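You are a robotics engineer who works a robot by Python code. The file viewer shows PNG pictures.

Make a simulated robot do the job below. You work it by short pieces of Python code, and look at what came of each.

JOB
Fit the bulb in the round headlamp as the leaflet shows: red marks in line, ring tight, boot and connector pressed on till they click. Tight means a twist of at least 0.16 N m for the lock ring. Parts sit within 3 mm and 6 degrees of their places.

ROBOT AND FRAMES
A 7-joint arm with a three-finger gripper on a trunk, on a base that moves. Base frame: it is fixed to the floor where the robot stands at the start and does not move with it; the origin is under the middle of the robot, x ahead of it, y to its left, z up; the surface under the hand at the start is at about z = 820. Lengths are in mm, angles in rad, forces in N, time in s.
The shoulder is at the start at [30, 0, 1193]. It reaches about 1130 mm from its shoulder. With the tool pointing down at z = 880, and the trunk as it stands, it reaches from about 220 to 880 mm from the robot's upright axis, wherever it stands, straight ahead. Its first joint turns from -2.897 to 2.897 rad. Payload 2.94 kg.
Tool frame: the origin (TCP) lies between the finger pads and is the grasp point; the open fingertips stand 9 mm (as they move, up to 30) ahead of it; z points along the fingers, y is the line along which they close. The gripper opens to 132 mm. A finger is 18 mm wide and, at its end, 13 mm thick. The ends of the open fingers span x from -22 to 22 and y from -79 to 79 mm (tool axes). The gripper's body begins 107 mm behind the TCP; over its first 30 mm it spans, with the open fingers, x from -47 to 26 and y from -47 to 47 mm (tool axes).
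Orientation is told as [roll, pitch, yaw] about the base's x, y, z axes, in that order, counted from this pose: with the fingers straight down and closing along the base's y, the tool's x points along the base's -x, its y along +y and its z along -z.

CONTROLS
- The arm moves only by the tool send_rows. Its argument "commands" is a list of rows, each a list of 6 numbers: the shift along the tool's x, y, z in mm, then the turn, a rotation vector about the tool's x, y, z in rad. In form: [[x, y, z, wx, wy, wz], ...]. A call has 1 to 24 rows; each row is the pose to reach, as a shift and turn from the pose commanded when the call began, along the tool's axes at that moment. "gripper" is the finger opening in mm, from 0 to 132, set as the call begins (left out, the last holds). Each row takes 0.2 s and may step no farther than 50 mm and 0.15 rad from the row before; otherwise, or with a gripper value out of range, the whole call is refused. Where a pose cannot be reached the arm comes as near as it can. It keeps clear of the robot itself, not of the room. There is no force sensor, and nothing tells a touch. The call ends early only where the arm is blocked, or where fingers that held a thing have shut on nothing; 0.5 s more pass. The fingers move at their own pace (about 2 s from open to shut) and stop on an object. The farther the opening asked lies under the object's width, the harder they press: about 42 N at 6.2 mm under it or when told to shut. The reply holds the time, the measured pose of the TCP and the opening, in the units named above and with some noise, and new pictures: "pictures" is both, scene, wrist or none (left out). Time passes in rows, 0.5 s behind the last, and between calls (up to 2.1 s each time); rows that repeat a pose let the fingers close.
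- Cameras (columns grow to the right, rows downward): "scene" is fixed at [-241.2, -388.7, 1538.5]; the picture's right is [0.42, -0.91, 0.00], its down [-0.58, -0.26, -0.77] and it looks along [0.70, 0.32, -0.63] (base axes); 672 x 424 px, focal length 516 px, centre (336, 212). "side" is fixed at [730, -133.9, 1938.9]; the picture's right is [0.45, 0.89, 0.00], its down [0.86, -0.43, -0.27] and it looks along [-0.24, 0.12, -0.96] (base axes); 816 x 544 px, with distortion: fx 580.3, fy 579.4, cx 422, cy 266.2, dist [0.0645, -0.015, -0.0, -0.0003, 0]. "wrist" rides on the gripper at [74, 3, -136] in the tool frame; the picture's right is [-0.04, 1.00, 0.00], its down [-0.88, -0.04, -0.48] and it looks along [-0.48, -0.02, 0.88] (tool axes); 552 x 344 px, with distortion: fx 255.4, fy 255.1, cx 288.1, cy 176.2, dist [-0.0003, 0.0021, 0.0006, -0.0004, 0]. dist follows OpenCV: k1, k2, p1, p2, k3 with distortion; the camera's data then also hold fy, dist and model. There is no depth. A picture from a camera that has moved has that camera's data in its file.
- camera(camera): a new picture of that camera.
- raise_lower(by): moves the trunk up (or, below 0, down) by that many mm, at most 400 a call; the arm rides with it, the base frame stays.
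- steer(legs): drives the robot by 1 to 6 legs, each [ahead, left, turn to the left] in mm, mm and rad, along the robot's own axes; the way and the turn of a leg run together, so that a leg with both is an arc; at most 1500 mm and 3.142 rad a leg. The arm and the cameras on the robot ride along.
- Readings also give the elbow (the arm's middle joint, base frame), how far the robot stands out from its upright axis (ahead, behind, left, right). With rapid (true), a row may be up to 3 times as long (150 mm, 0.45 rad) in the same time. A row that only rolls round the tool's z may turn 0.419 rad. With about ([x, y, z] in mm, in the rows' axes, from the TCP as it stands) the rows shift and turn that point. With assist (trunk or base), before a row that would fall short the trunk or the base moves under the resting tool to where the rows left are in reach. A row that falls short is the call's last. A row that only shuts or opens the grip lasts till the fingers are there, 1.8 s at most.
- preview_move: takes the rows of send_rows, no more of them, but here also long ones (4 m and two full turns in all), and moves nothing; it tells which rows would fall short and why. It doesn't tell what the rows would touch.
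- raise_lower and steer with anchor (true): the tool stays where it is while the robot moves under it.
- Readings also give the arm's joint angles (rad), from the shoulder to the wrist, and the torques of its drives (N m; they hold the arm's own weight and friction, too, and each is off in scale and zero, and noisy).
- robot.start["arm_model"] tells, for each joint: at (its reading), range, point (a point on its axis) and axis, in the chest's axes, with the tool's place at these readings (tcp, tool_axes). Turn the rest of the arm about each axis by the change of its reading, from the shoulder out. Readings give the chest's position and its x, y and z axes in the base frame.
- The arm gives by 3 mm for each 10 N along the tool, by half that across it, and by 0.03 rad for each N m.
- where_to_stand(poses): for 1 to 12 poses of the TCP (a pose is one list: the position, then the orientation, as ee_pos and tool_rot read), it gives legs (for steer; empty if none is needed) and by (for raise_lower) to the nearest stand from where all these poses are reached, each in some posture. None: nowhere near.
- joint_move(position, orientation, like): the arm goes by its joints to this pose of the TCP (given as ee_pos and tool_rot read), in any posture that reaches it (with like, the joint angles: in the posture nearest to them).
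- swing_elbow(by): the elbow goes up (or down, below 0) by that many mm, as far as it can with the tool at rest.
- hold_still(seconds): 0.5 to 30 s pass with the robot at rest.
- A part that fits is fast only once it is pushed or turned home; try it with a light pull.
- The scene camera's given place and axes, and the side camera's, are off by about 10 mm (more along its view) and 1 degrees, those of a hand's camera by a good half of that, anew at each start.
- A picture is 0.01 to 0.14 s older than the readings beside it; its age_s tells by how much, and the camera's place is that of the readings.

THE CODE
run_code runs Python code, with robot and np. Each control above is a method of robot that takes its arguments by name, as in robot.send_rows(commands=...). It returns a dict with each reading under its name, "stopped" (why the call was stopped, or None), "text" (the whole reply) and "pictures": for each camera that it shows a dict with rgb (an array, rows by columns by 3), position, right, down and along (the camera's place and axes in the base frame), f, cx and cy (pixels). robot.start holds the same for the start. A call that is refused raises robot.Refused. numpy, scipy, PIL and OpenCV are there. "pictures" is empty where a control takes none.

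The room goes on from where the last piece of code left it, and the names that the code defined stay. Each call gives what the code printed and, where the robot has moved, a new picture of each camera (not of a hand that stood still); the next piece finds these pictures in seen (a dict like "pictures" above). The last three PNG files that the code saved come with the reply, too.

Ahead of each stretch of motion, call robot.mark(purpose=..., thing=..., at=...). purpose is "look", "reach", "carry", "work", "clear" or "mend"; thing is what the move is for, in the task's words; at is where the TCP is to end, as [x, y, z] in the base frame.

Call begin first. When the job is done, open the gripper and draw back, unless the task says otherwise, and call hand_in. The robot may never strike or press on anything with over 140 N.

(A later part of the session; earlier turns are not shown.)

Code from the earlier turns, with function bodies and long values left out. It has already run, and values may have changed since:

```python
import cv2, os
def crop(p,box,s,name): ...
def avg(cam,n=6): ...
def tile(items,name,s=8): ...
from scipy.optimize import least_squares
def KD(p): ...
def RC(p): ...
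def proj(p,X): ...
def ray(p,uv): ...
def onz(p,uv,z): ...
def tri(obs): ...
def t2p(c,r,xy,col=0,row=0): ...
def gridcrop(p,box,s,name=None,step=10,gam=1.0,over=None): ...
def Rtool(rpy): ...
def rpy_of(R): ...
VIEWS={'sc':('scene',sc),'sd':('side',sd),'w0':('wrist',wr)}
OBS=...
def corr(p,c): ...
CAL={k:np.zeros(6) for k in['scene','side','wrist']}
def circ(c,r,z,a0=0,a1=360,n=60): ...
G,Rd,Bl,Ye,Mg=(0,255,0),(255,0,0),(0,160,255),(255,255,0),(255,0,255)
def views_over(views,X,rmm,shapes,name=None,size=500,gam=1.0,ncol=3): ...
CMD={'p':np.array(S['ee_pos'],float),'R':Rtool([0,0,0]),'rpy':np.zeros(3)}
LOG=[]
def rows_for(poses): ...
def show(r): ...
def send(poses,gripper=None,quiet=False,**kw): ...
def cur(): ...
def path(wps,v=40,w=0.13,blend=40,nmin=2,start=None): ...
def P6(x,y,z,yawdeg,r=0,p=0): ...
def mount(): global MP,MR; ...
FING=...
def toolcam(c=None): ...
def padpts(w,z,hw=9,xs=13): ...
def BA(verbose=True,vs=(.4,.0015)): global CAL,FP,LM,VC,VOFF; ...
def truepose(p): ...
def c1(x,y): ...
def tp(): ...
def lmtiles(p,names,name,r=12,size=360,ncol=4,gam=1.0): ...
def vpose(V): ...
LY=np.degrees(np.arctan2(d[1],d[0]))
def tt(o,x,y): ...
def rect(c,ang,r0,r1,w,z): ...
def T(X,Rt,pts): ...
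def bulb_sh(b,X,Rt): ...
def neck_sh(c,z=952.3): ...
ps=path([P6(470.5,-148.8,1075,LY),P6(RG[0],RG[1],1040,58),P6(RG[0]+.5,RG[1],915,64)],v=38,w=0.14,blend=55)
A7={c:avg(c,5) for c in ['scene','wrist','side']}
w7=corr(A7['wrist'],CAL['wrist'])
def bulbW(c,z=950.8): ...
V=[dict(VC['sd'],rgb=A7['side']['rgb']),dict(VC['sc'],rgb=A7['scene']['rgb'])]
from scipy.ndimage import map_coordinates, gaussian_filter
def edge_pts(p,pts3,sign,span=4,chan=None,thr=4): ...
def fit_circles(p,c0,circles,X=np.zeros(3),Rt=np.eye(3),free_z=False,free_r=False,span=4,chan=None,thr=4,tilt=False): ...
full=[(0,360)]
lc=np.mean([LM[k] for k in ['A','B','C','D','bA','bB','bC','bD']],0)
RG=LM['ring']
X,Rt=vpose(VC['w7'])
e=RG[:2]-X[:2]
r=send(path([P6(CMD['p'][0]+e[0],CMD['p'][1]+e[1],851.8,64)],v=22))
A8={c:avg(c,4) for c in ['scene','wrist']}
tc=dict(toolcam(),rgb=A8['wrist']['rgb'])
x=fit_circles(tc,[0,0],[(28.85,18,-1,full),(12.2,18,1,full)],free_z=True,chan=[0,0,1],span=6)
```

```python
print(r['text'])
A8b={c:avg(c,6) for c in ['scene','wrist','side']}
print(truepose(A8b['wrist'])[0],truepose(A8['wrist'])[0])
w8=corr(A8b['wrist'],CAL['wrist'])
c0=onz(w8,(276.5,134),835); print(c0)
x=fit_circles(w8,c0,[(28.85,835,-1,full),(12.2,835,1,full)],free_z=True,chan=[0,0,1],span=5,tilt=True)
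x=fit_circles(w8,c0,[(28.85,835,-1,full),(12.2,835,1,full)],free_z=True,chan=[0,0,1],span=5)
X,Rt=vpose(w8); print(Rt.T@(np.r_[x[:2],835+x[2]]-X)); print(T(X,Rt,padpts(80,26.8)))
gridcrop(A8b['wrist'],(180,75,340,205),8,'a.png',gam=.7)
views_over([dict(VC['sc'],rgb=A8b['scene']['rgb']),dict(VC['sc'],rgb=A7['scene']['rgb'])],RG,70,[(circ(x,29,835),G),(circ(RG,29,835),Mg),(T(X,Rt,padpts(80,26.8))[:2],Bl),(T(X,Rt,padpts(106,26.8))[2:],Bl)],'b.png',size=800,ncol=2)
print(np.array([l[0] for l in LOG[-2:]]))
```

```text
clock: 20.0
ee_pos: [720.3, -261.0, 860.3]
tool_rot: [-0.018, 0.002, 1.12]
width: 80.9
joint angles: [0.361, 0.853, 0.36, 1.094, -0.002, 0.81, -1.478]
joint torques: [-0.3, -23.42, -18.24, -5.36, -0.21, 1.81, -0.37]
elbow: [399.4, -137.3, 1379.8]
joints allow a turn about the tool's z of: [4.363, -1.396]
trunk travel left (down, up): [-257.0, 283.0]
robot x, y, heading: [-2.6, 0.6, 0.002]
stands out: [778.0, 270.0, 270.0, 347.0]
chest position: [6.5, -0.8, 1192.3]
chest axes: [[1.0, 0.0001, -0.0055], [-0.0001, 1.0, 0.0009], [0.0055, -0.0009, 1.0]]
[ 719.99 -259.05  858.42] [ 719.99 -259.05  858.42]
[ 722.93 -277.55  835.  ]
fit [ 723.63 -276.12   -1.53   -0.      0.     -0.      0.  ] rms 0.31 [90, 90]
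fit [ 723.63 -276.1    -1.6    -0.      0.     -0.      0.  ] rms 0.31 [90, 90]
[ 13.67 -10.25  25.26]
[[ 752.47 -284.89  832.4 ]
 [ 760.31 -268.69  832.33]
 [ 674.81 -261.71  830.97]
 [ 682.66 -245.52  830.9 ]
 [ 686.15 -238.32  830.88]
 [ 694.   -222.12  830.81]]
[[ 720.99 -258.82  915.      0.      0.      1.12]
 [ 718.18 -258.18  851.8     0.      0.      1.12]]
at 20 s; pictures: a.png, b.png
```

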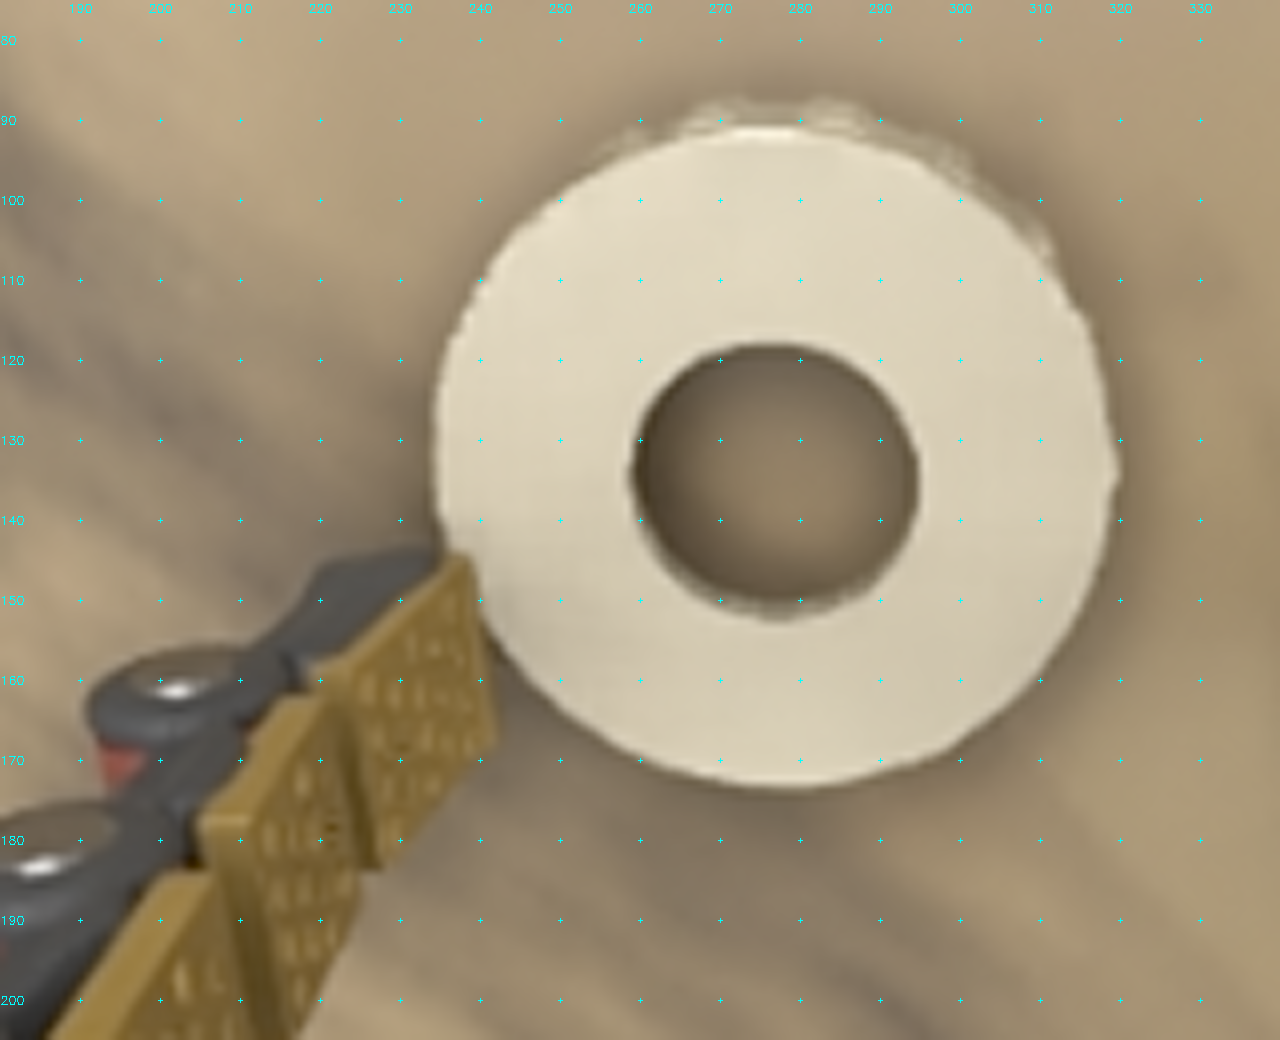

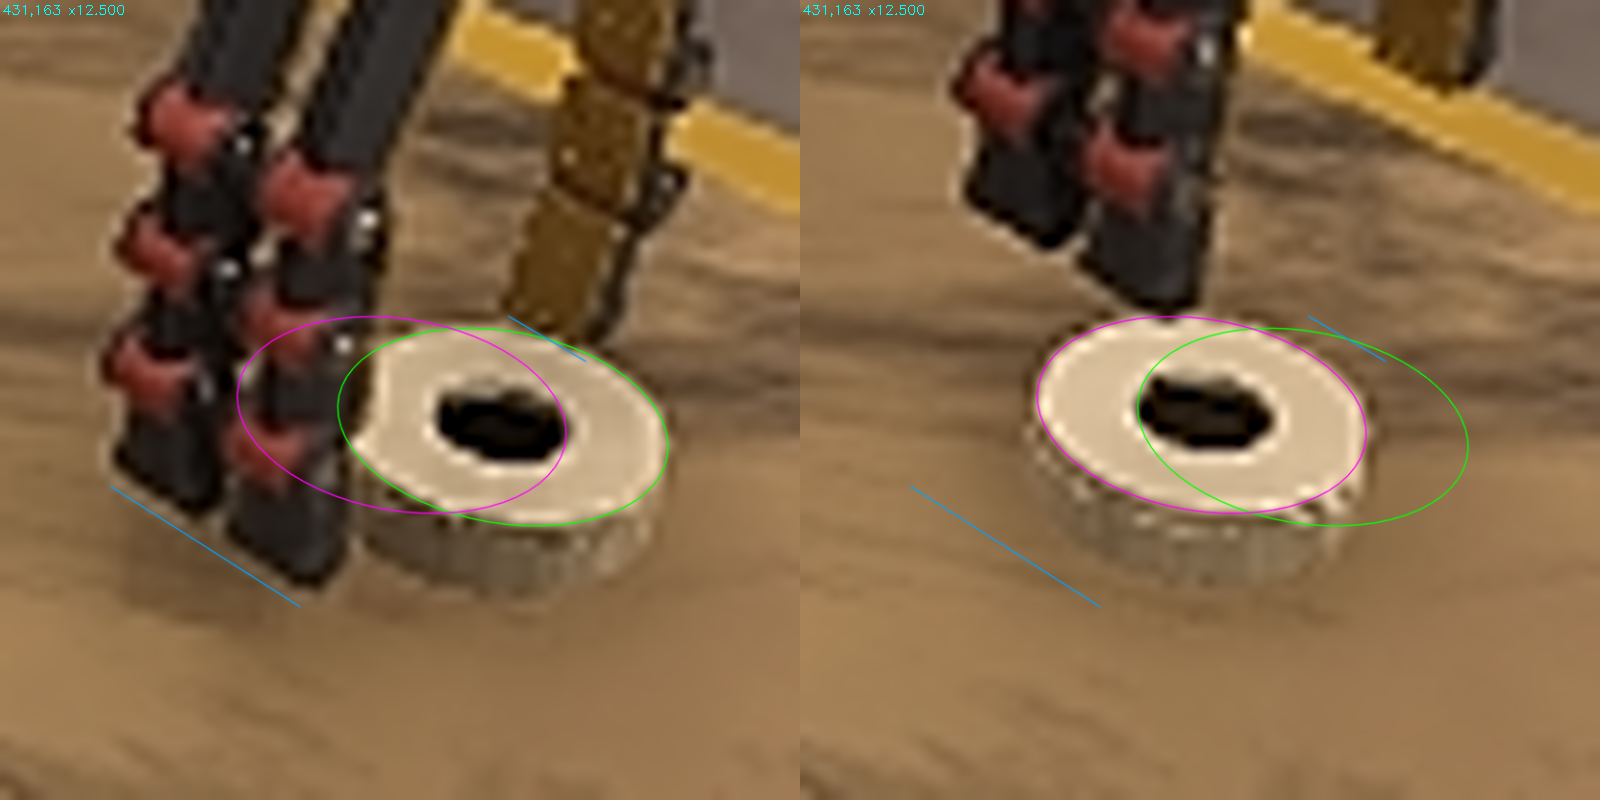

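```python
robot.mark(purpose='mend',thing='lock ring',at=[723.5,-276,852])
r=send(path([P6(718.6,-258.4,872,64),P6(722.6,-275.5,872,64)],v=12,blend=8)); tp()
A9=avg('wrist',4); w9=corr(A9,CAL['wrist'])
x=fit_circles(w9,[723.6,-276.1],[(28.85,835,-1,full),(12.2,835,1,full)],free_z=True,chan=[0,0,1],span=7)
X,Rt=vpose(w9); print(Rt.T@(np.r_[x[:2],835+x[2]]-X), x[:2]-X[:2])
```

```text
t 21.2 stop None pos [721.0, -275.5, 875.0] rot [0.003, -0.001, 1.117] w 79.6 err [-1.6  0.   3. ] rerr(mrad) [ 2.21  2.26 -0.01]
   q [0.38, 0.866, 0.333, 1.065, 0.002, 0.874, -1.499] tau [-0.81, -31.21, -26.0, -12.76, -0.24, -0.23, -0.39]
   TRUE [ 722.03 -274.79  873.96] rp(mrad) [3.94 0.35] yaw 64.07 err [-0.57  0.71  1.96] yawerr(mrad) 1.3
fit [ 722.87 -276.11   -0.24   -0.      0.     -0.      0.  ] rms 0.22 [90, 90]
[ 0.8  -1.48 39.2 ] [ 0.84 -1.31]
at 21 s; pictures: scene, wrist, side
```

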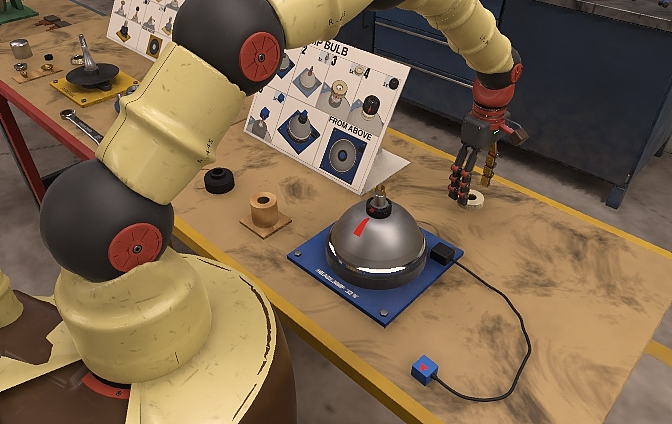

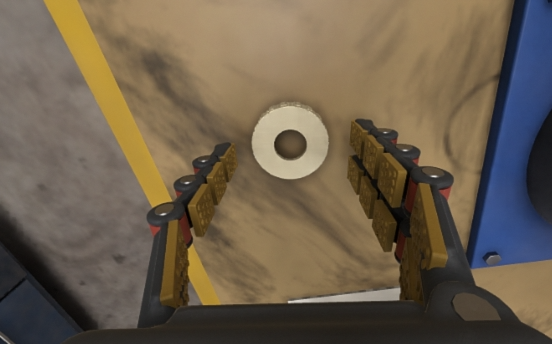

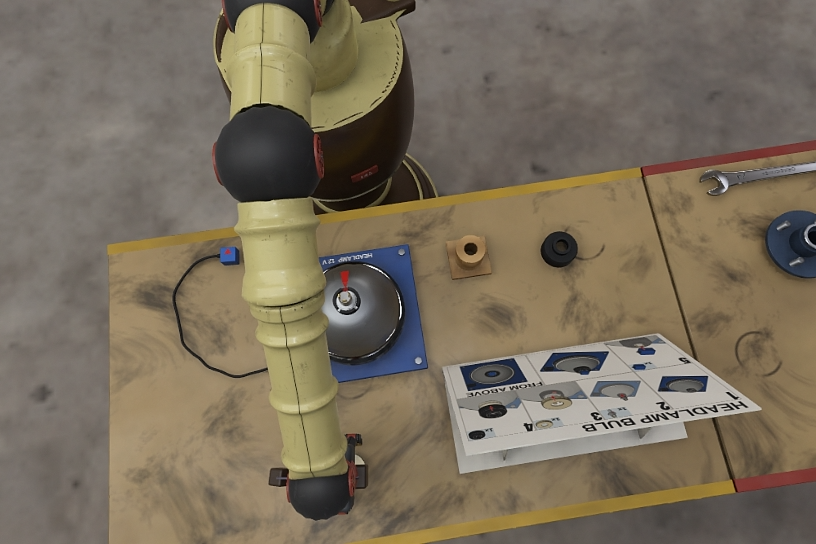

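```python
robot.mark(purpose='reach',thing='lock ring',at=[723,-276,852.5])
r=send(path([P6(723.4,-276.5,851,64)],v=12)); tp()
A9=avg('wrist',4); w9=corr(A9,CAL['wrist'])
x=fit_circles(w9,[723,-276.1],[(28.85,835,-1,full),(12.2,835,1,full)],free_z=True,chan=[0,0,1],span=7)
X,Rt=vpose(w9); rt=Rt.T@(np.r_[x[:2],835+x[2]]-X); print(rt, x[:2]-X[:2])
if np.linalg.norm(rt[:2])<2.5 and 15<rt[2]<20:
    r=send([cur()]*4,gripper=52); tp()
    A10=avg('wrist',4); tc=dict(toolcam(),rgb=A10['rgb'])
    xr=fit_circles(tc,[0,0],[(28.85,18,-1,[(-40,40),(140,220)]),(12.2,18,1,full)],free_z=True,chan=[0,0,1],span=5)
```

```text
t 22.3 stop None pos [722.2, -276.0, 853.4] rot [0.003, -0.001, 1.119] w 79.6 err [-1.2  0.5  2.4] rerr(mrad) [2.21 2.26 1.99]
   q [0.38, 0.899, 0.34, 1.047, 0.002, 0.853, -1.501] tau [-0.33, -31.23, -26.51, -12.91, -0.16, -0.2, -0.37]
   TRUE [ 723.02 -276.36  853.68] rp(mrad) [4.1  1.46] yaw 64.01 err [-0.38  0.14  2.68] yawerr(mrad) 0.1
fit [ 723.5  -276.17   -0.52   -0.      0.     -0.      0.  ] rms 0.26 [90, 90]
[-0.41 -0.43 19.2 ] [0.49 0.19]
t 23.9 stop None pos [723.3, -277.2, 853.6] rot [0.005, -0.003, 1.117] w 55.4 err [-0.1 -0.7  2.6] rerr(mrad) [ 4.89  3.18 -0.  ]
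   q [0.382, 0.902, 0.337, 1.042, 0.003, 0.86, -1.503] tau [-0.09, -31.32, -25.9, -12.52, -0.22, -0.21, -0.42]
   TRUE [ 722.6  -275.77  852.82] rp(mrad) [ 6.09 -0.43] yaw 64.08 err [-0.8   0.73  1.82] yawerr(mrad) 1.4
fit [ 0.28 -0.02 -0.55 -0.    0.   -0.    0.  ] rms 0.23 [40, 90]
at 24 s; pictures: scene, wrist, side
```

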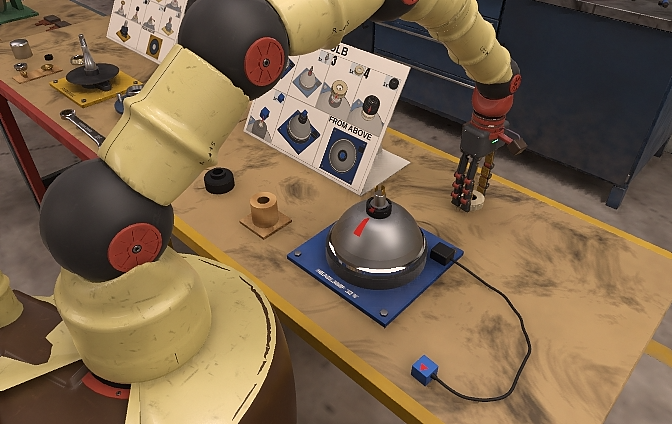

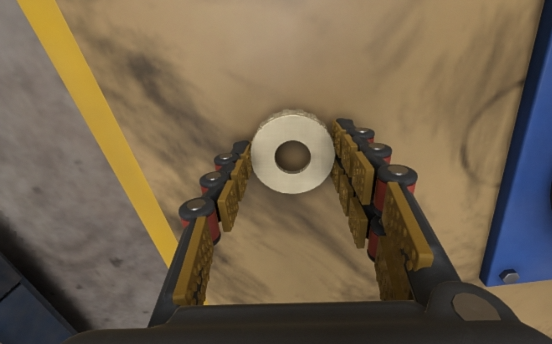

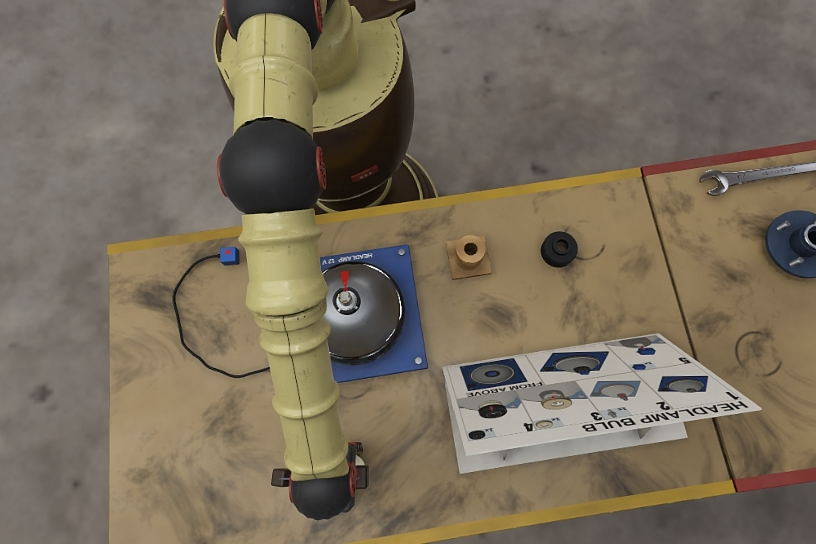

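```python
ps=path([P6(715,-272,1050,90),P6(470,-148.3,1068,142),P6(470,-148.3,1030,143)],v=36,w=0.13,blend=60)
print(np.array(ps)); print(robot.preview_move(commands=rows_for(ps))['text'])
robot.mark(purpose='carry',thing='lock ring',at=[469.5,-148.3,980])
r=send(ps); tp(); print(r['text'])
A11={c:avg(c,5) for c in ['scene','wrist']}
tc=dict(toolcam(),rgb=A11['wrist']['rgb'])
xr=fit_circles(tc,[0,0],[(28.85,18,-1,[(-40,40),(140,220)]),(12.2,18,1,full)],free_z=True,chan=[1,0,-1],span=4,thr=2)
lmtiles(A11['wrist'],['bA','bB','bC','bD','A','B','C','D','s2','s3','conn','boot'],'a.png')
gridcrop(A11['wrist'],(221,70,363,212),7,'b.png',gam=.7);
views_over([dict(VC['sc'],rgb=A11['scene']['rgb'])],[lc[0],lc[1],985],65,[],'c.png',size=800,ncol=1);
```

```text
[[ 722.89 -276.23  862.97    0.      0.      1.14]
 [ 721.76 -275.62  889.91    0.      0.      1.21]
 [ 720.3  -274.84  924.33    0.      0.      1.28]
 [ 718.85 -274.06  958.75    0.      0.      1.36]
 [ 717.3  -273.23  993.16    0.      0.      1.44]
 [ 709.05 -269.03 1026.04    0.      0.      1.54]
 [ 687.02 -257.88 1047.52    0.      0.      1.66]
 [ 657.22 -242.83 1054.24    0.      0.      1.78]
 [ 626.53 -227.33 1056.5     0.      0.      1.9 ]
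 [ 595.83 -211.83 1058.76    0.      0.      2.01]
 [ 565.14 -196.34 1061.01    0.      0.      2.13]
 [ 534.44 -180.84 1063.27    0.      0.      2.24]
 [ 503.72 -165.32 1064.71    0.      0.      2.35]
 [ 474.05 -150.34 1057.67    0.      0.      2.47]
 [ 470.   -148.3  1037.95    0.      0.      2.49]
 [ 470.   -148.3  1030.      0.      0.      2.5 ]]
every row is in reach
t 28.3 stop None pos [469.8, -147.2, 1031.2] rot [0.0, -0.001, 2.496] w 55.4 err [-0.2  1.1  1.2] rerr(mrad) [0.6  0.8  0.18]
   q [0.326, 0.031, 0.524, 1.881, 0.002, 0.705, -2.824] tau [0.26, -15.6, -21.59, -11.95, -0.19, -0.13, -0.44]
   TRUE [ 470.85 -148.01 1031.69] rp(mrad) [1.17 0.14] yaw 142.94 err [0.85 0.29 1.69] yawerr(mrad) -1.1
clock: 28.3
ee_pos: [469.8, -147.2, 1031.2]
tool_rot: [0.0, -0.001, 2.496]
width: 55.4
joint angles: [0.326, 0.031, 0.524, 1.881, 0.002, 0.705, -2.824]
joint torques: [0.26, -15.6, -21.59, -11.95, -0.19, -0.13, -0.44]
elbow: [181.7, -53.1, 1588.1]
joints allow a turn about the tool's z of: [5.76, -0.175]
trunk travel left (down, up): [-257.0, 283.0]
robot x, y, heading: [-2.6, 0.6, 0.002]
stands out: [551.0, 270.0, 270.0, 270.0]
chest position: [3.4, 1.0, 1195.7]
chest axes: [[1.0, 0.0, -0.0036], [0.0, 1.0, 0.0001], [0.0036, -0.0001, 1.0]]
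fit [ 2.59  0.41 -2.69 -0.    0.    0.   -0.  ] rms 0.94 [25, 73]
bA [251.44 195.16] (239, 183)
bB [391.56 147.37] (379, 135)
bD [172.87  50.35] (160, 38)
A [247.32 203.95] (235, 191)
B [403.06 151.55] (391, 139)
D [156.    41.82] (144, 29)
s2 [205.35 214.17] (193, 202)
s3 [179.1 175. ] (167, 162)
conn [486.43 148.73] (474, 136)
boot [ 62.99 242.04] (50, 230)
at 28 s; pictures: scene, wrist, side, a.png, b.png, c.png
```

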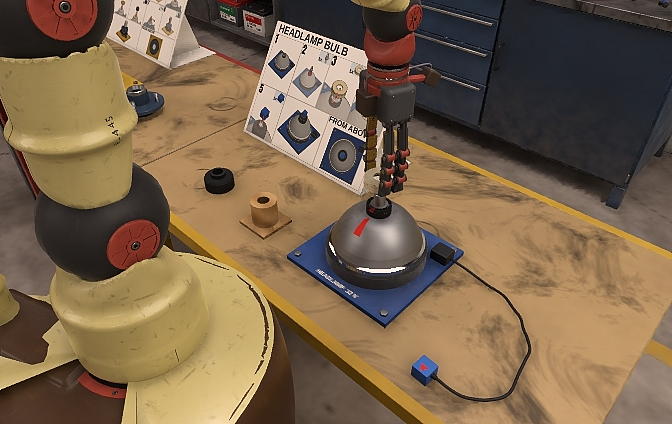

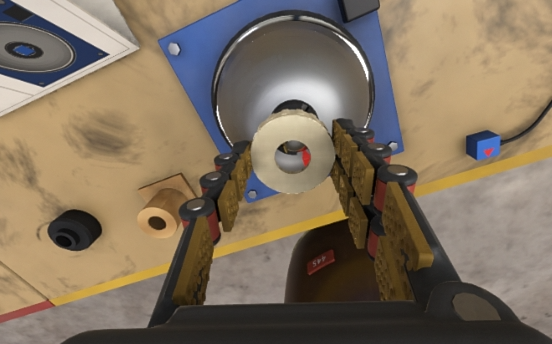

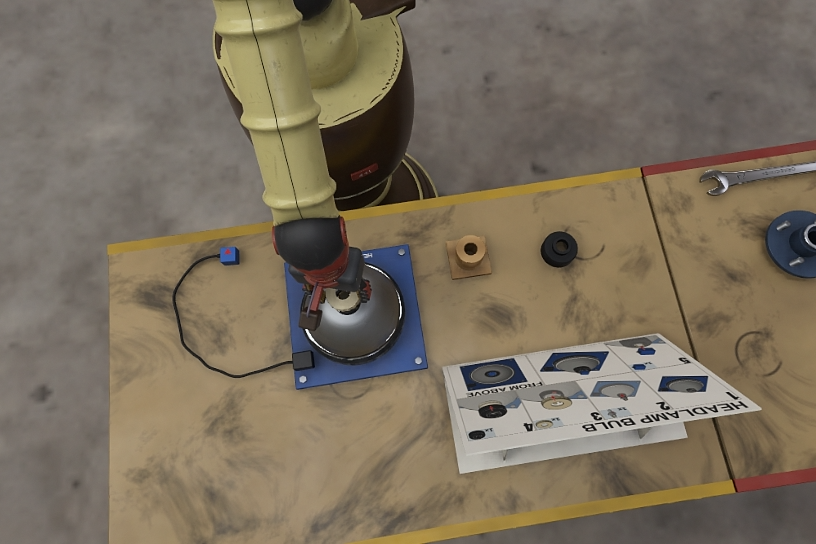

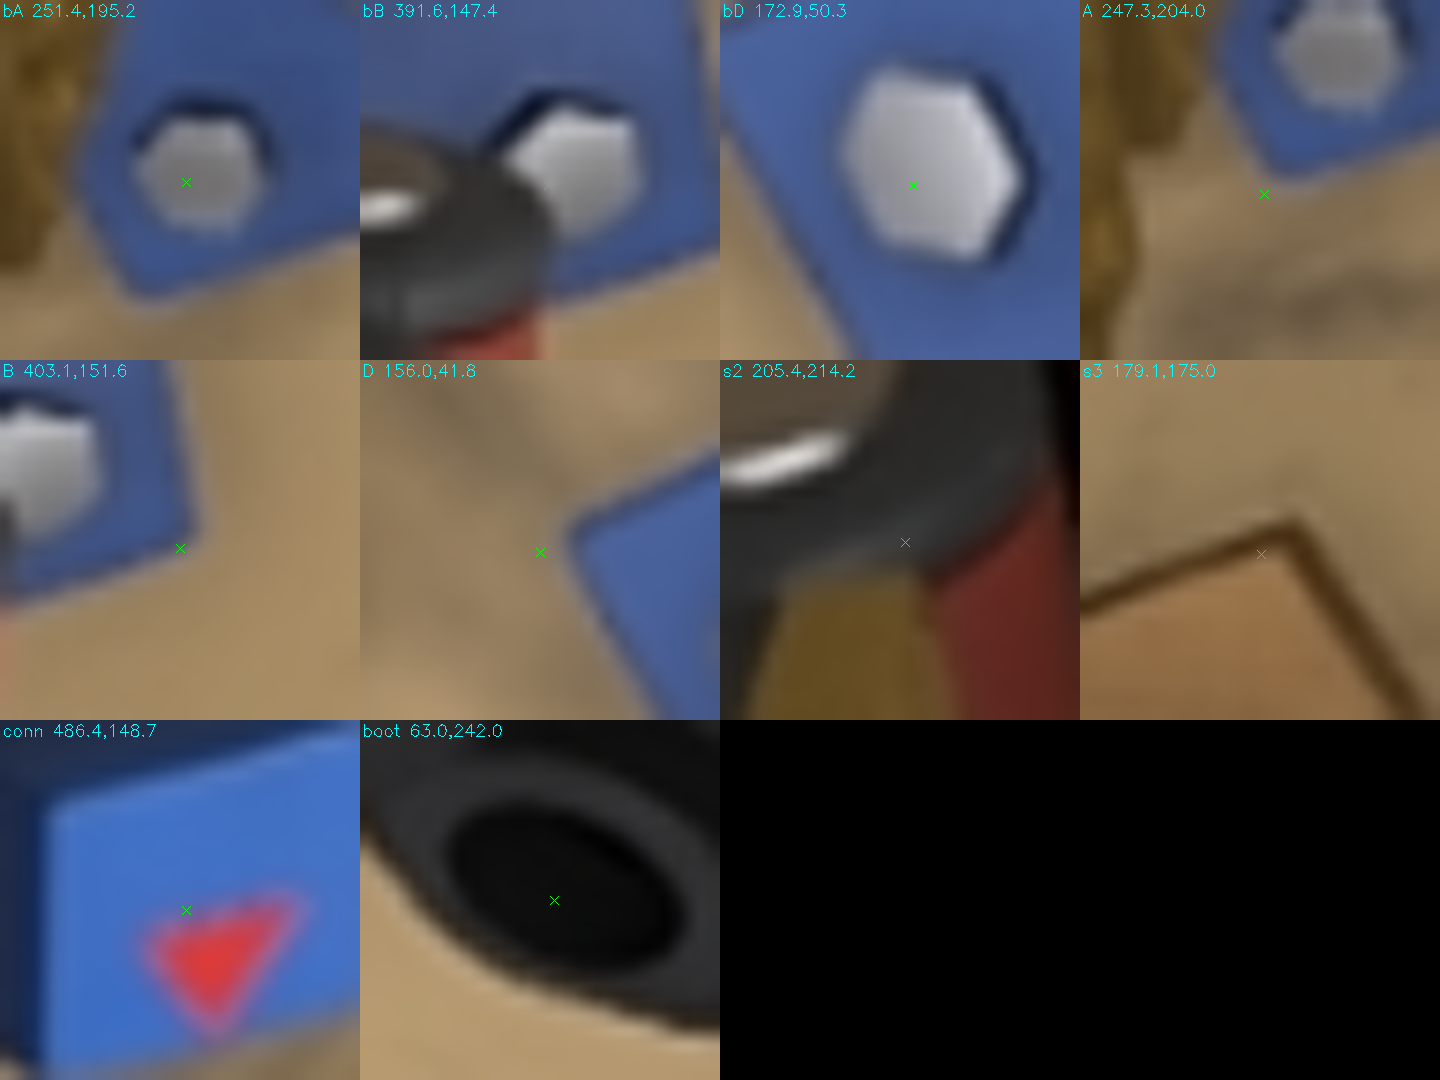

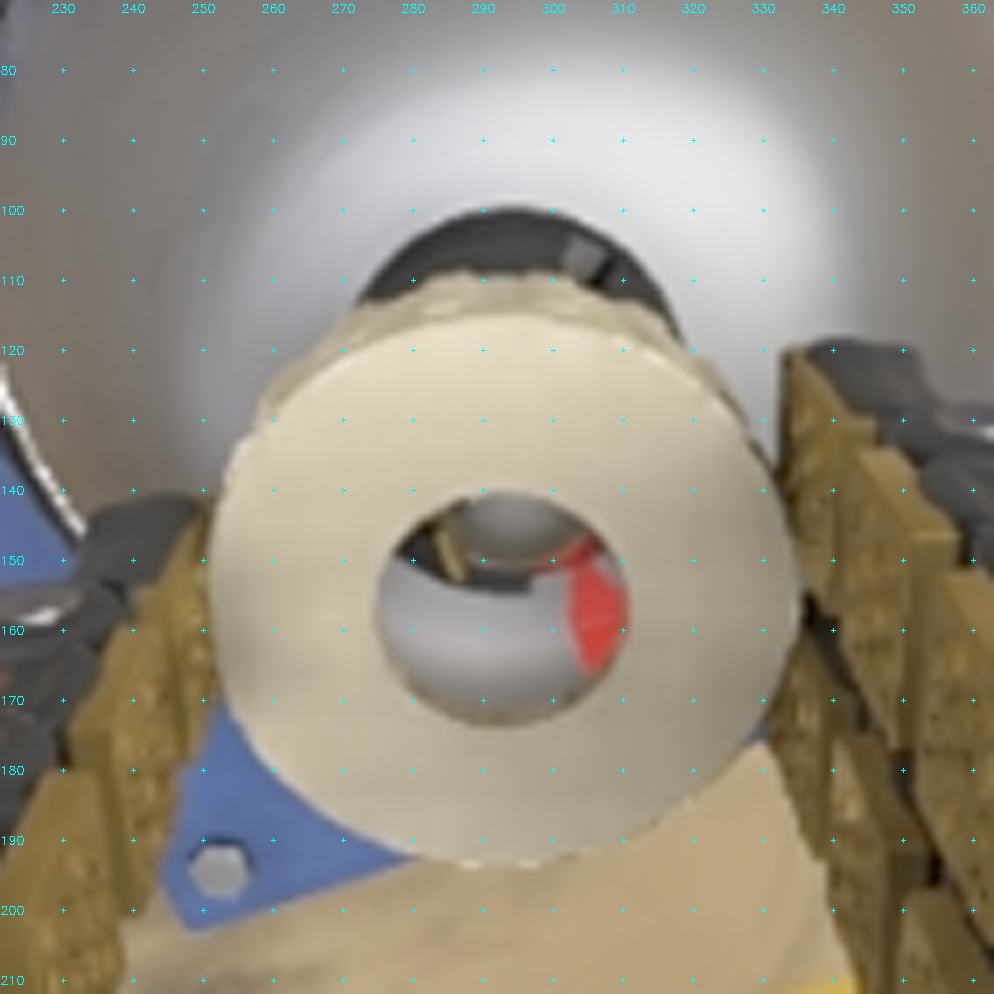

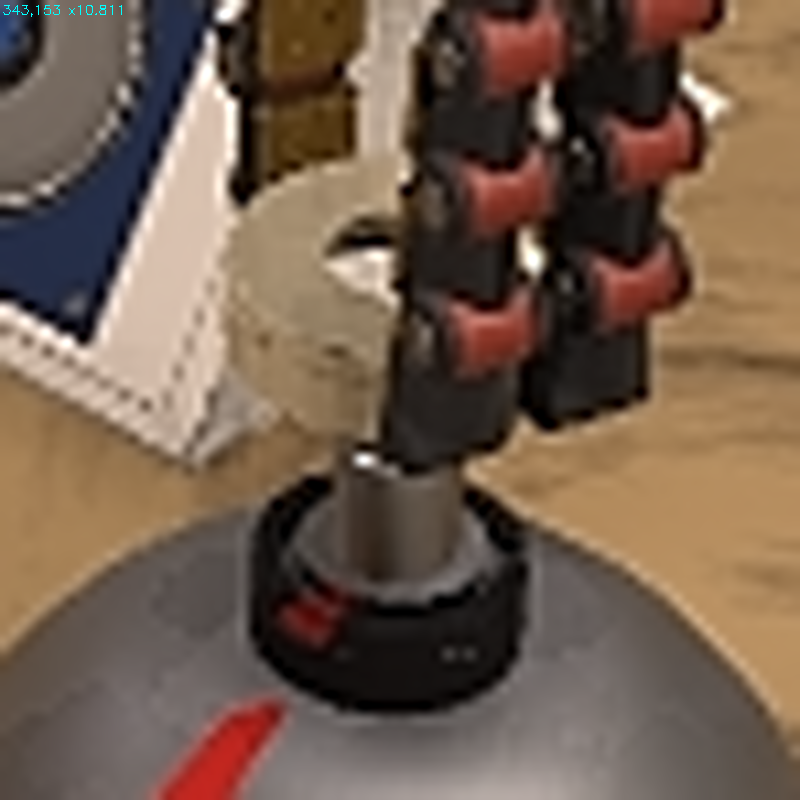

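```python
VIEWS['w11']=('wrist',A11['wrist'])
OBS['w11']=dict(bA=tt((239,183),200,176),bB=tt((379,135),573,172),bD=tt((160,38),931,165),A=tt((235,191),1281,188),B=tt((391,139),201,543),D=tt((144,29),560,530),s3=tt((167,162),1280,543),boot=tt((50,230),565,887))
BA(False,vs=(.7,.002)); print(CAL['wrist'][:3],np.degrees(CAL['wrist'][3:]),FP)
lc=np.mean([LM[k] for k in ['A','B','C','D','bA','bB','bC','bD']],0); print(lc,LM['A'],LM['s1'],LM['boot'],LM['conn'])
X,Rt=vpose(VC['w11']); print(X,1000*rpy_of(Rt),X-CMD['p'])
print({v:(VOFF[v][:3].round(1).tolist(),(1000*VOFF[v][3:]).round(1).tolist()) for v in VOFF})
print({n:(proj(VC['w11'],LM[n])[0]-OBS['w11'][n]).round(1).tolist() for n in OBS['w11']})
xr=fit_circles(tc,[0,0],[(28.85,18,-1,[(-40,40),(200,240)]),(12.2,18,1,[(-70,70)])],free_z=True,span=3)
sh=neck_sh(lc,953)[:1]+[(circ(lc,23.3,937),G)]+bulbW(lc,951.3)+[(rect(lc,LY+a,7.5,8.5,7.8,990.8),Ye) for a in(90,-90)]+[(T(X,Rt,circ([.3,0],12.2,17.5)),Mg),(T(X,Rt,circ([.3,0],28.85,17.5)),Mg),(T(X,Rt,circ([.3,0],28.85,32.5)),Bl)]
views_over([VC['w11'],dict(VC['sc'],rgb=A11['scene']['rgb'])],[lc[0],lc[1],990],48,sh,'a.png',size=800,ncol=2,gam=.7);
```

```text
[-2.24  5.75 -2.22] [ 0.57 -0.21 -0.06] [ 8.86 12.97  0.2   9.1  29.93 26.75]
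[ 469.46 -148.67  832.19] [389.81   8.22 829.66] [442.54 154.38 825.23] [536.95 270.95 858.81] [ 252.18 -317.47  843.37]
[ 470.97 -146.78 1031.49] [  -0.28   -0.28 2495.09] [0.97 1.52 1.49]
{'w0': ([0.3, 0.2, -0.9], [0.2, 0.6, -0.2]), 'w1': ([-0.4, 0.5, 0.5], [-0.6, -0.0, 0.6]), 'w2': ([-0.5, -0.3, -0.2], [0.7, -0.7, 0.3]), 'w4': ([-0.5, -0.3, 0.2], [0.7, -0.4, -0.5]), 'w5': ([-0.2, -0.5, -0.0], [0.5, -1.4, -0.4]), 'w7': ([-0.4, 0.1, -0.1], [-0.3, -0.6, 0.0]), 'w11': ([-0.8, 0.4, 0.5], [-0.5, -1.1, -1.0])}
{'bA': [0.1, -0.2], 'bB': [-0.1, 0.3], 'bD': [0.0, 0.1], 'A': [-0.1, -0.2], 'B': [0.1, -0.1], 'D': [-0.1, 0.1], 's3': [-0.2, -0.0], 'boot': [0.1, 0.0]}
fit [ 0.28  0.01 -0.41 -0.    0.   -0.    0.  ] rms 0.16 [30, 35]
at 28 s; pictures: a.png
```

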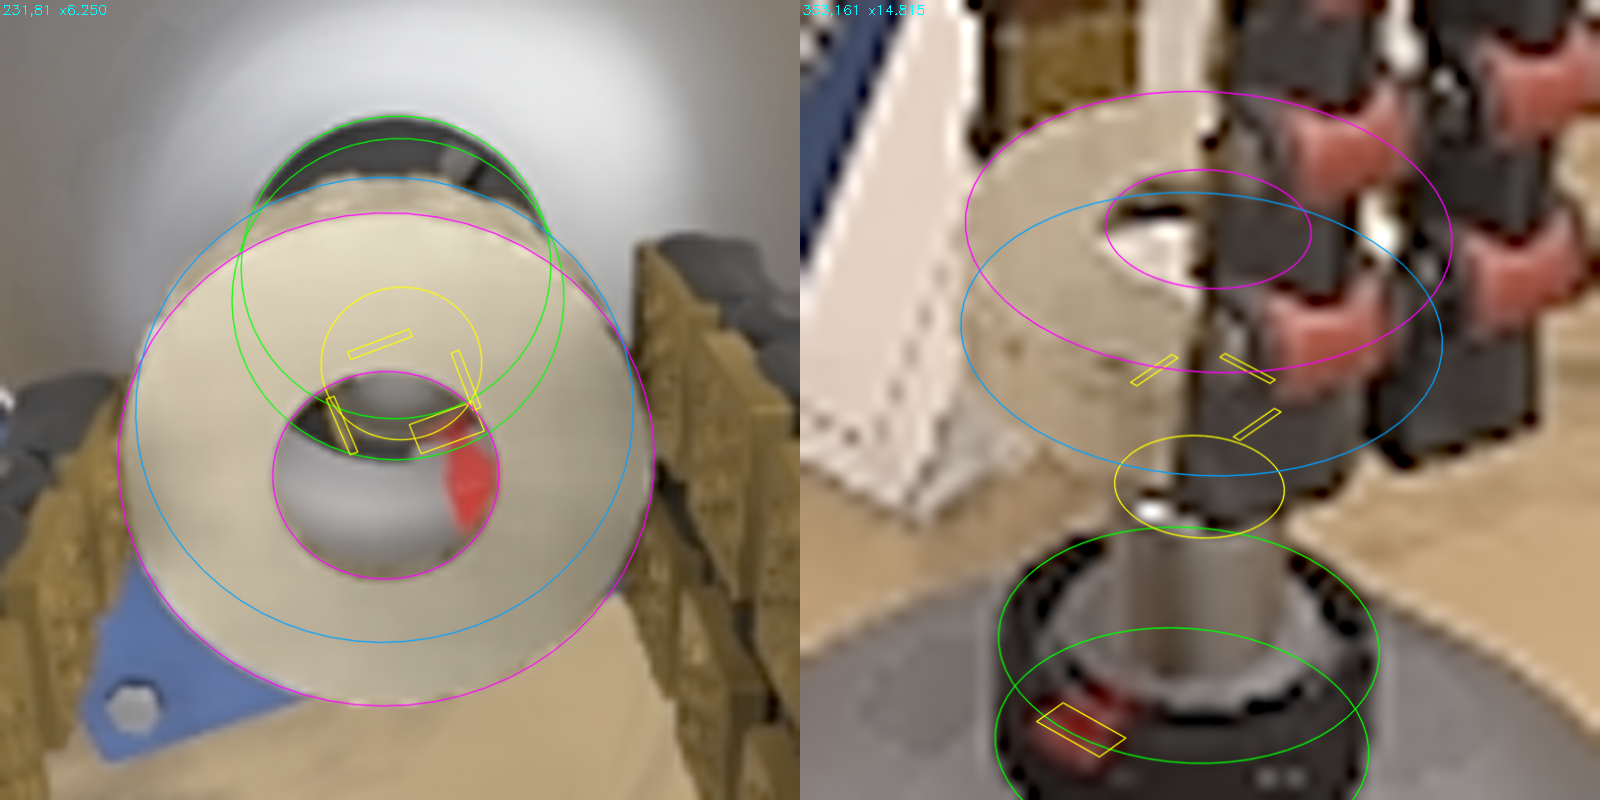

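```python
def ortho(p,c,h,st=.5):
    a=np.arange(-h,h+1e-6,st); gx,gy=np.meshgrid(a,a)
    uv=proj(p,np.stack([c[0]+gx.ravel(),c[1]+gy.ravel(),np.full(gx.size,c[2])],1))-.5
    return cv2.remap(p['rgb'].astype(np.float32),uv[:,0].reshape(gx.shape).astype(np.float32),uv[:,1].reshape(gx.shape).astype(np.float32),cv2.INTER_CUBIC)
def locate(p,names=('A','B','C','D','bA','bB','bC','bD','rl','rr','s1','s2','s3','s4'),verbose=True):
    q=corr(p,CAL['wrist']); ob={}
    for n in names:
        if (LM[n]-q['position'])@q['along']<50: continue
        uv=proj(q,LM[n])[0]
        if not(8<uv[0]<544 and 8<uv[1]<336): continue
        h=5 if n[0]=='r' else 10
        big=ortho(q,LM[n],h+6); best=(0,)
        for v in OBS:
            if v[0]!='w' or n not in OBS[v]: continue
            m=cv2.matchTemplate(big,ortho(VC[v],onz(VC[v],OBS[v][n],LM[n][2]),h),cv2.TM_CCOEFF_NORMED)
            j,i=np.unravel_index(m.argmax(),m.shape)
            if 0<i<m.shape[1]-1 and 0<j<m.shape[0]-1 and m.max()>best[0]:
                di=.5*(m[j,i-1]-m[j,i+1])/(m[j,i-1]-2*m[j,i]+m[j,i+1]); dj=.5*(m[j-1,i]-m[j+1,i])/(m[j-1,i]-2*m[j,i]+m[j+1,i])
                best=(m.max(),(i+di)*.5-6,(j+dj)*.5-6)
        if best[0]>.9: ob[n]=proj(q,LM[n]+[best[1],best[2],0])[0]
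    if ob:
        f=lambda x: np.r_[((proj(corr(q,x),[LM[n] for n in ob])-np.array(list(ob.values())))/.3).ravel(),x/np.repeat([.7,.002],3)]
        s=least_squares(f,np.zeros(6),x_scale='jac',loss='soft_l1',f_scale=2); q=corr(q,s.x)
    X,Rt=vpose(q); a=rpy_of(Rt)
    if verbose: print('   LOC',list(ob),'cost',round(s.cost,1) if ob else None,'X',X,'tilt',1000*Rt[:2,2],'yaw',round(np.degrees(a[2]),2),'err',X-CMD['p'])
    return q,X,Rt,ob
r=send(path([P6(469.2,-150,1001,143)],v=12)); tp()
A12={c:avg(c,5) for c in ['scene','wrist']}
w12,X,Rt,ob=locate(A12['wrist'])
def pins(z=990.8): return [(rect(lc,LY+a,7.5,8.5,7.8,z),Ye) for a in(0,90,-90)]
def ring_sh(X,Rt): return [(T(X,Rt,circ([.3,0],12.2,17.5)),Mg),(T(X,Rt,circ([.3,0],28.85,17.5)),Mg),(T(X,Rt,circ([.3,0],28.85,32.5)),Bl)]
print('ring-lamp',T(X,Rt,[.3,0,20])[0,:2]-lc[:2])
views_over([w12,dict(VC['sc'],rgb=A12['scene']['rgb'])],[lc[0],lc[1],980],42,pins()+ring_sh(X,Rt),'a.png',size=800,ncol=2,gam=.7);
```

```text
t 29.9 stop None pos [469.8, -149.5, 1003.7] rot [0.0, -0.001, 2.496] w 55.4 err [0.6 0.5 2.7] rerr(mrad) [0.6  0.8  0.18]
   q [0.332, 0.066, 0.553, 1.876, 0.003, 0.644, -2.829] tau [-0.09, -16.45, -21.37, -10.78, -0.14, -0.08, -0.4]
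   TRUE [ 470.51 -150.94 1002.98] rp(mrad) [-1.05  0.32] yaw 143.0 err [ 1.31 -0.94  1.98] yawerr(mrad) -0.0
   LOC ['A', 'D', 'bA', 'bD', 's3'] cost 4.1 X [ 470.67 -149.72 1002.78] tilt [1.4  2.81] yaw 142.96 err [1.47 0.28 1.78]
ring-lamp [ 1.47 -1.18]
at 30 s; pictures: scene, wrist, side, a.png
```

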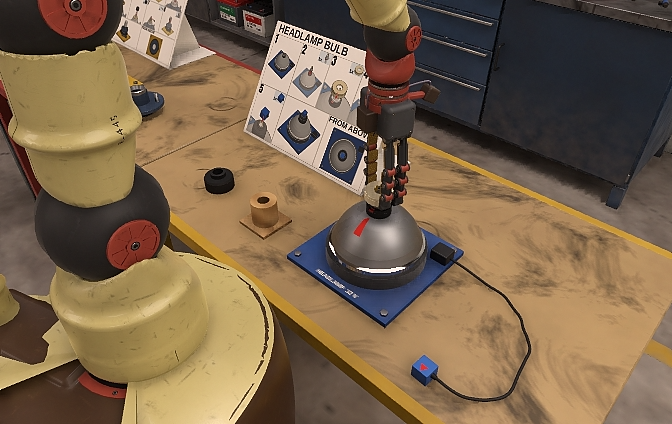

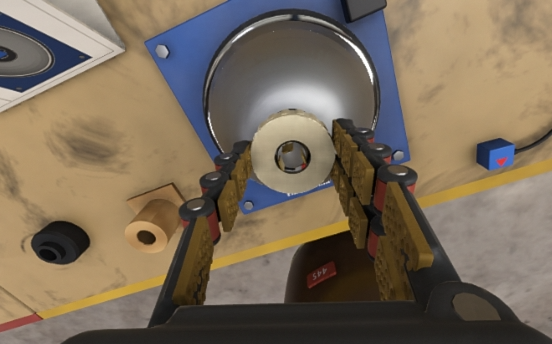

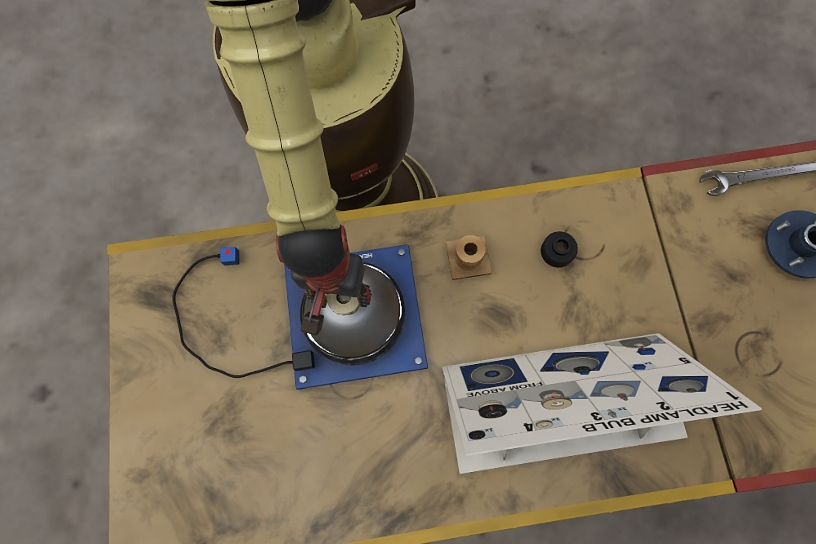

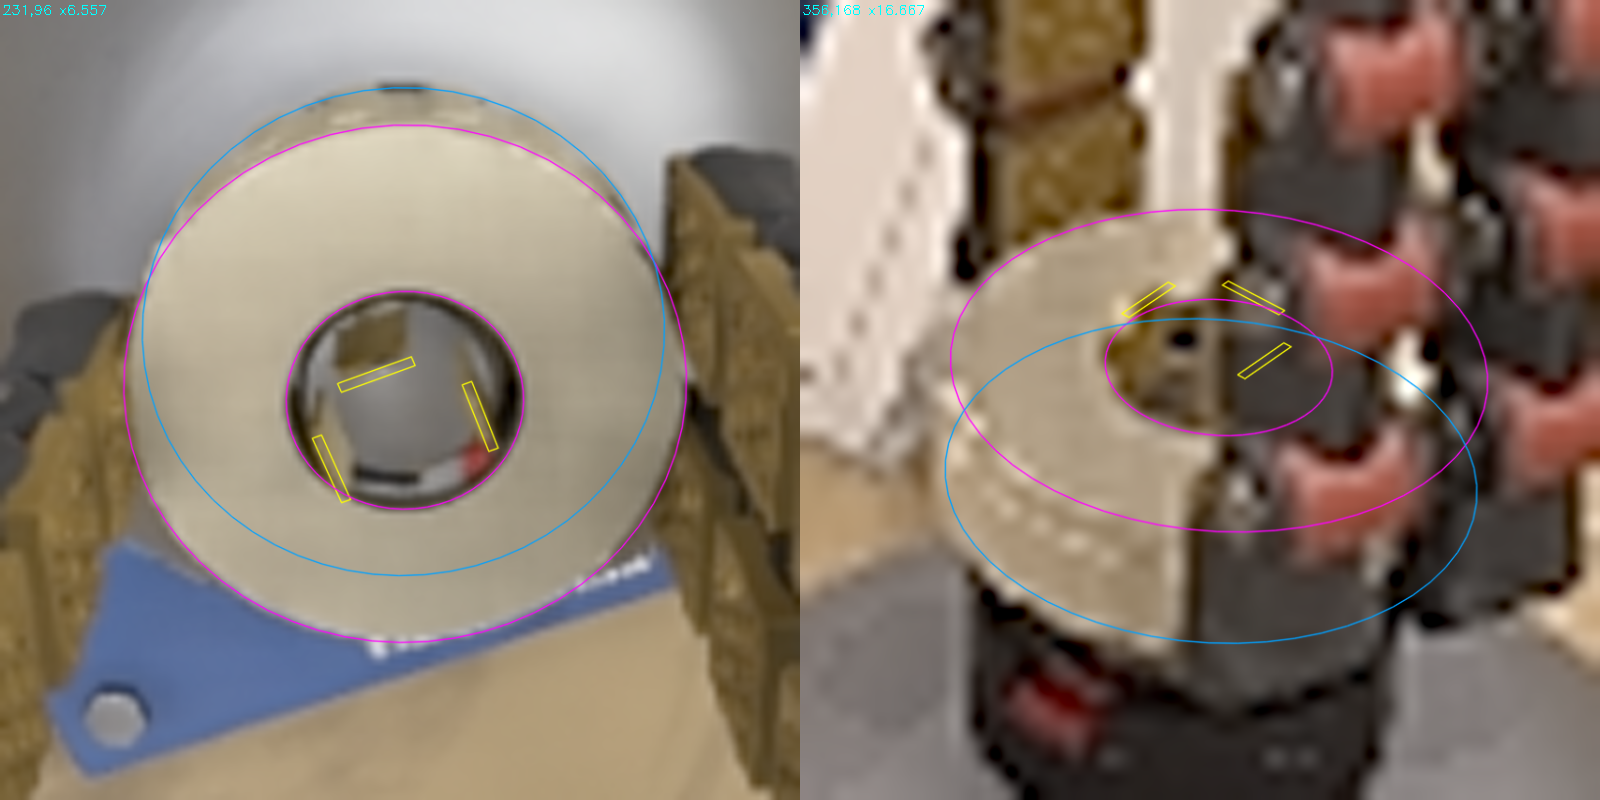

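```python
r=send(path([P6(468.1,-149.1,997,143),P6(468.1,-149.1,986,143)],v=5,blend=1)); tp()
A13={c:avg(c,5) for c in ['scene','wrist']}
w13,X,Rt,ob=locate(A13['wrist'])
print('ring-lamp',T(X,Rt,[.3,0,20])[0,:2]-lc[:2])
V=[w13,dict(VC['sc'],rgb=A13['scene']['rgb'])]
views_over(V,[lc[0],lc[1],970],42,pins()+ring_sh(X,Rt)+[(circ(lc,10.3,977.3),G)],'a.png',size=800,ncol=2,gam=.7);
views_over(V,[lc[0],lc[1],970],42,[],'b.png',size=800,ncol=2,gam=.8);
```

```text
t 31.4 stop None pos [467.8, -150.0, 988.2] rot [0.0, -0.001, 2.496] w 55.4 err [-0.3 -0.9  2.2] rerr(mrad) [0.6  0.8  0.18]
   q [0.332, 0.084, 0.569, 1.873, 0.003, 0.613, -2.831] tau [-0.15, -15.38, -20.84, -10.34, -0.1, -0.21, -0.43]
   TRUE [ 470.79 -150.71  988.06] rp(mrad) [-2.01 -0.79] yaw 142.96 err [ 2.69 -1.61  2.06] yawerr(mrad) -0.6
   LOC ['A', 'D', 'bA', 'bD', 's3'] cost 2.8 X [ 470.4  -149.89  988.04] tilt [0.17 3.83] yaw 142.98 err [ 2.3  -0.79  2.04]
ring-lamp [ 1.18 -1.33]
at 31 s; pictures: scene, wrist, side, a.png, b.png
```

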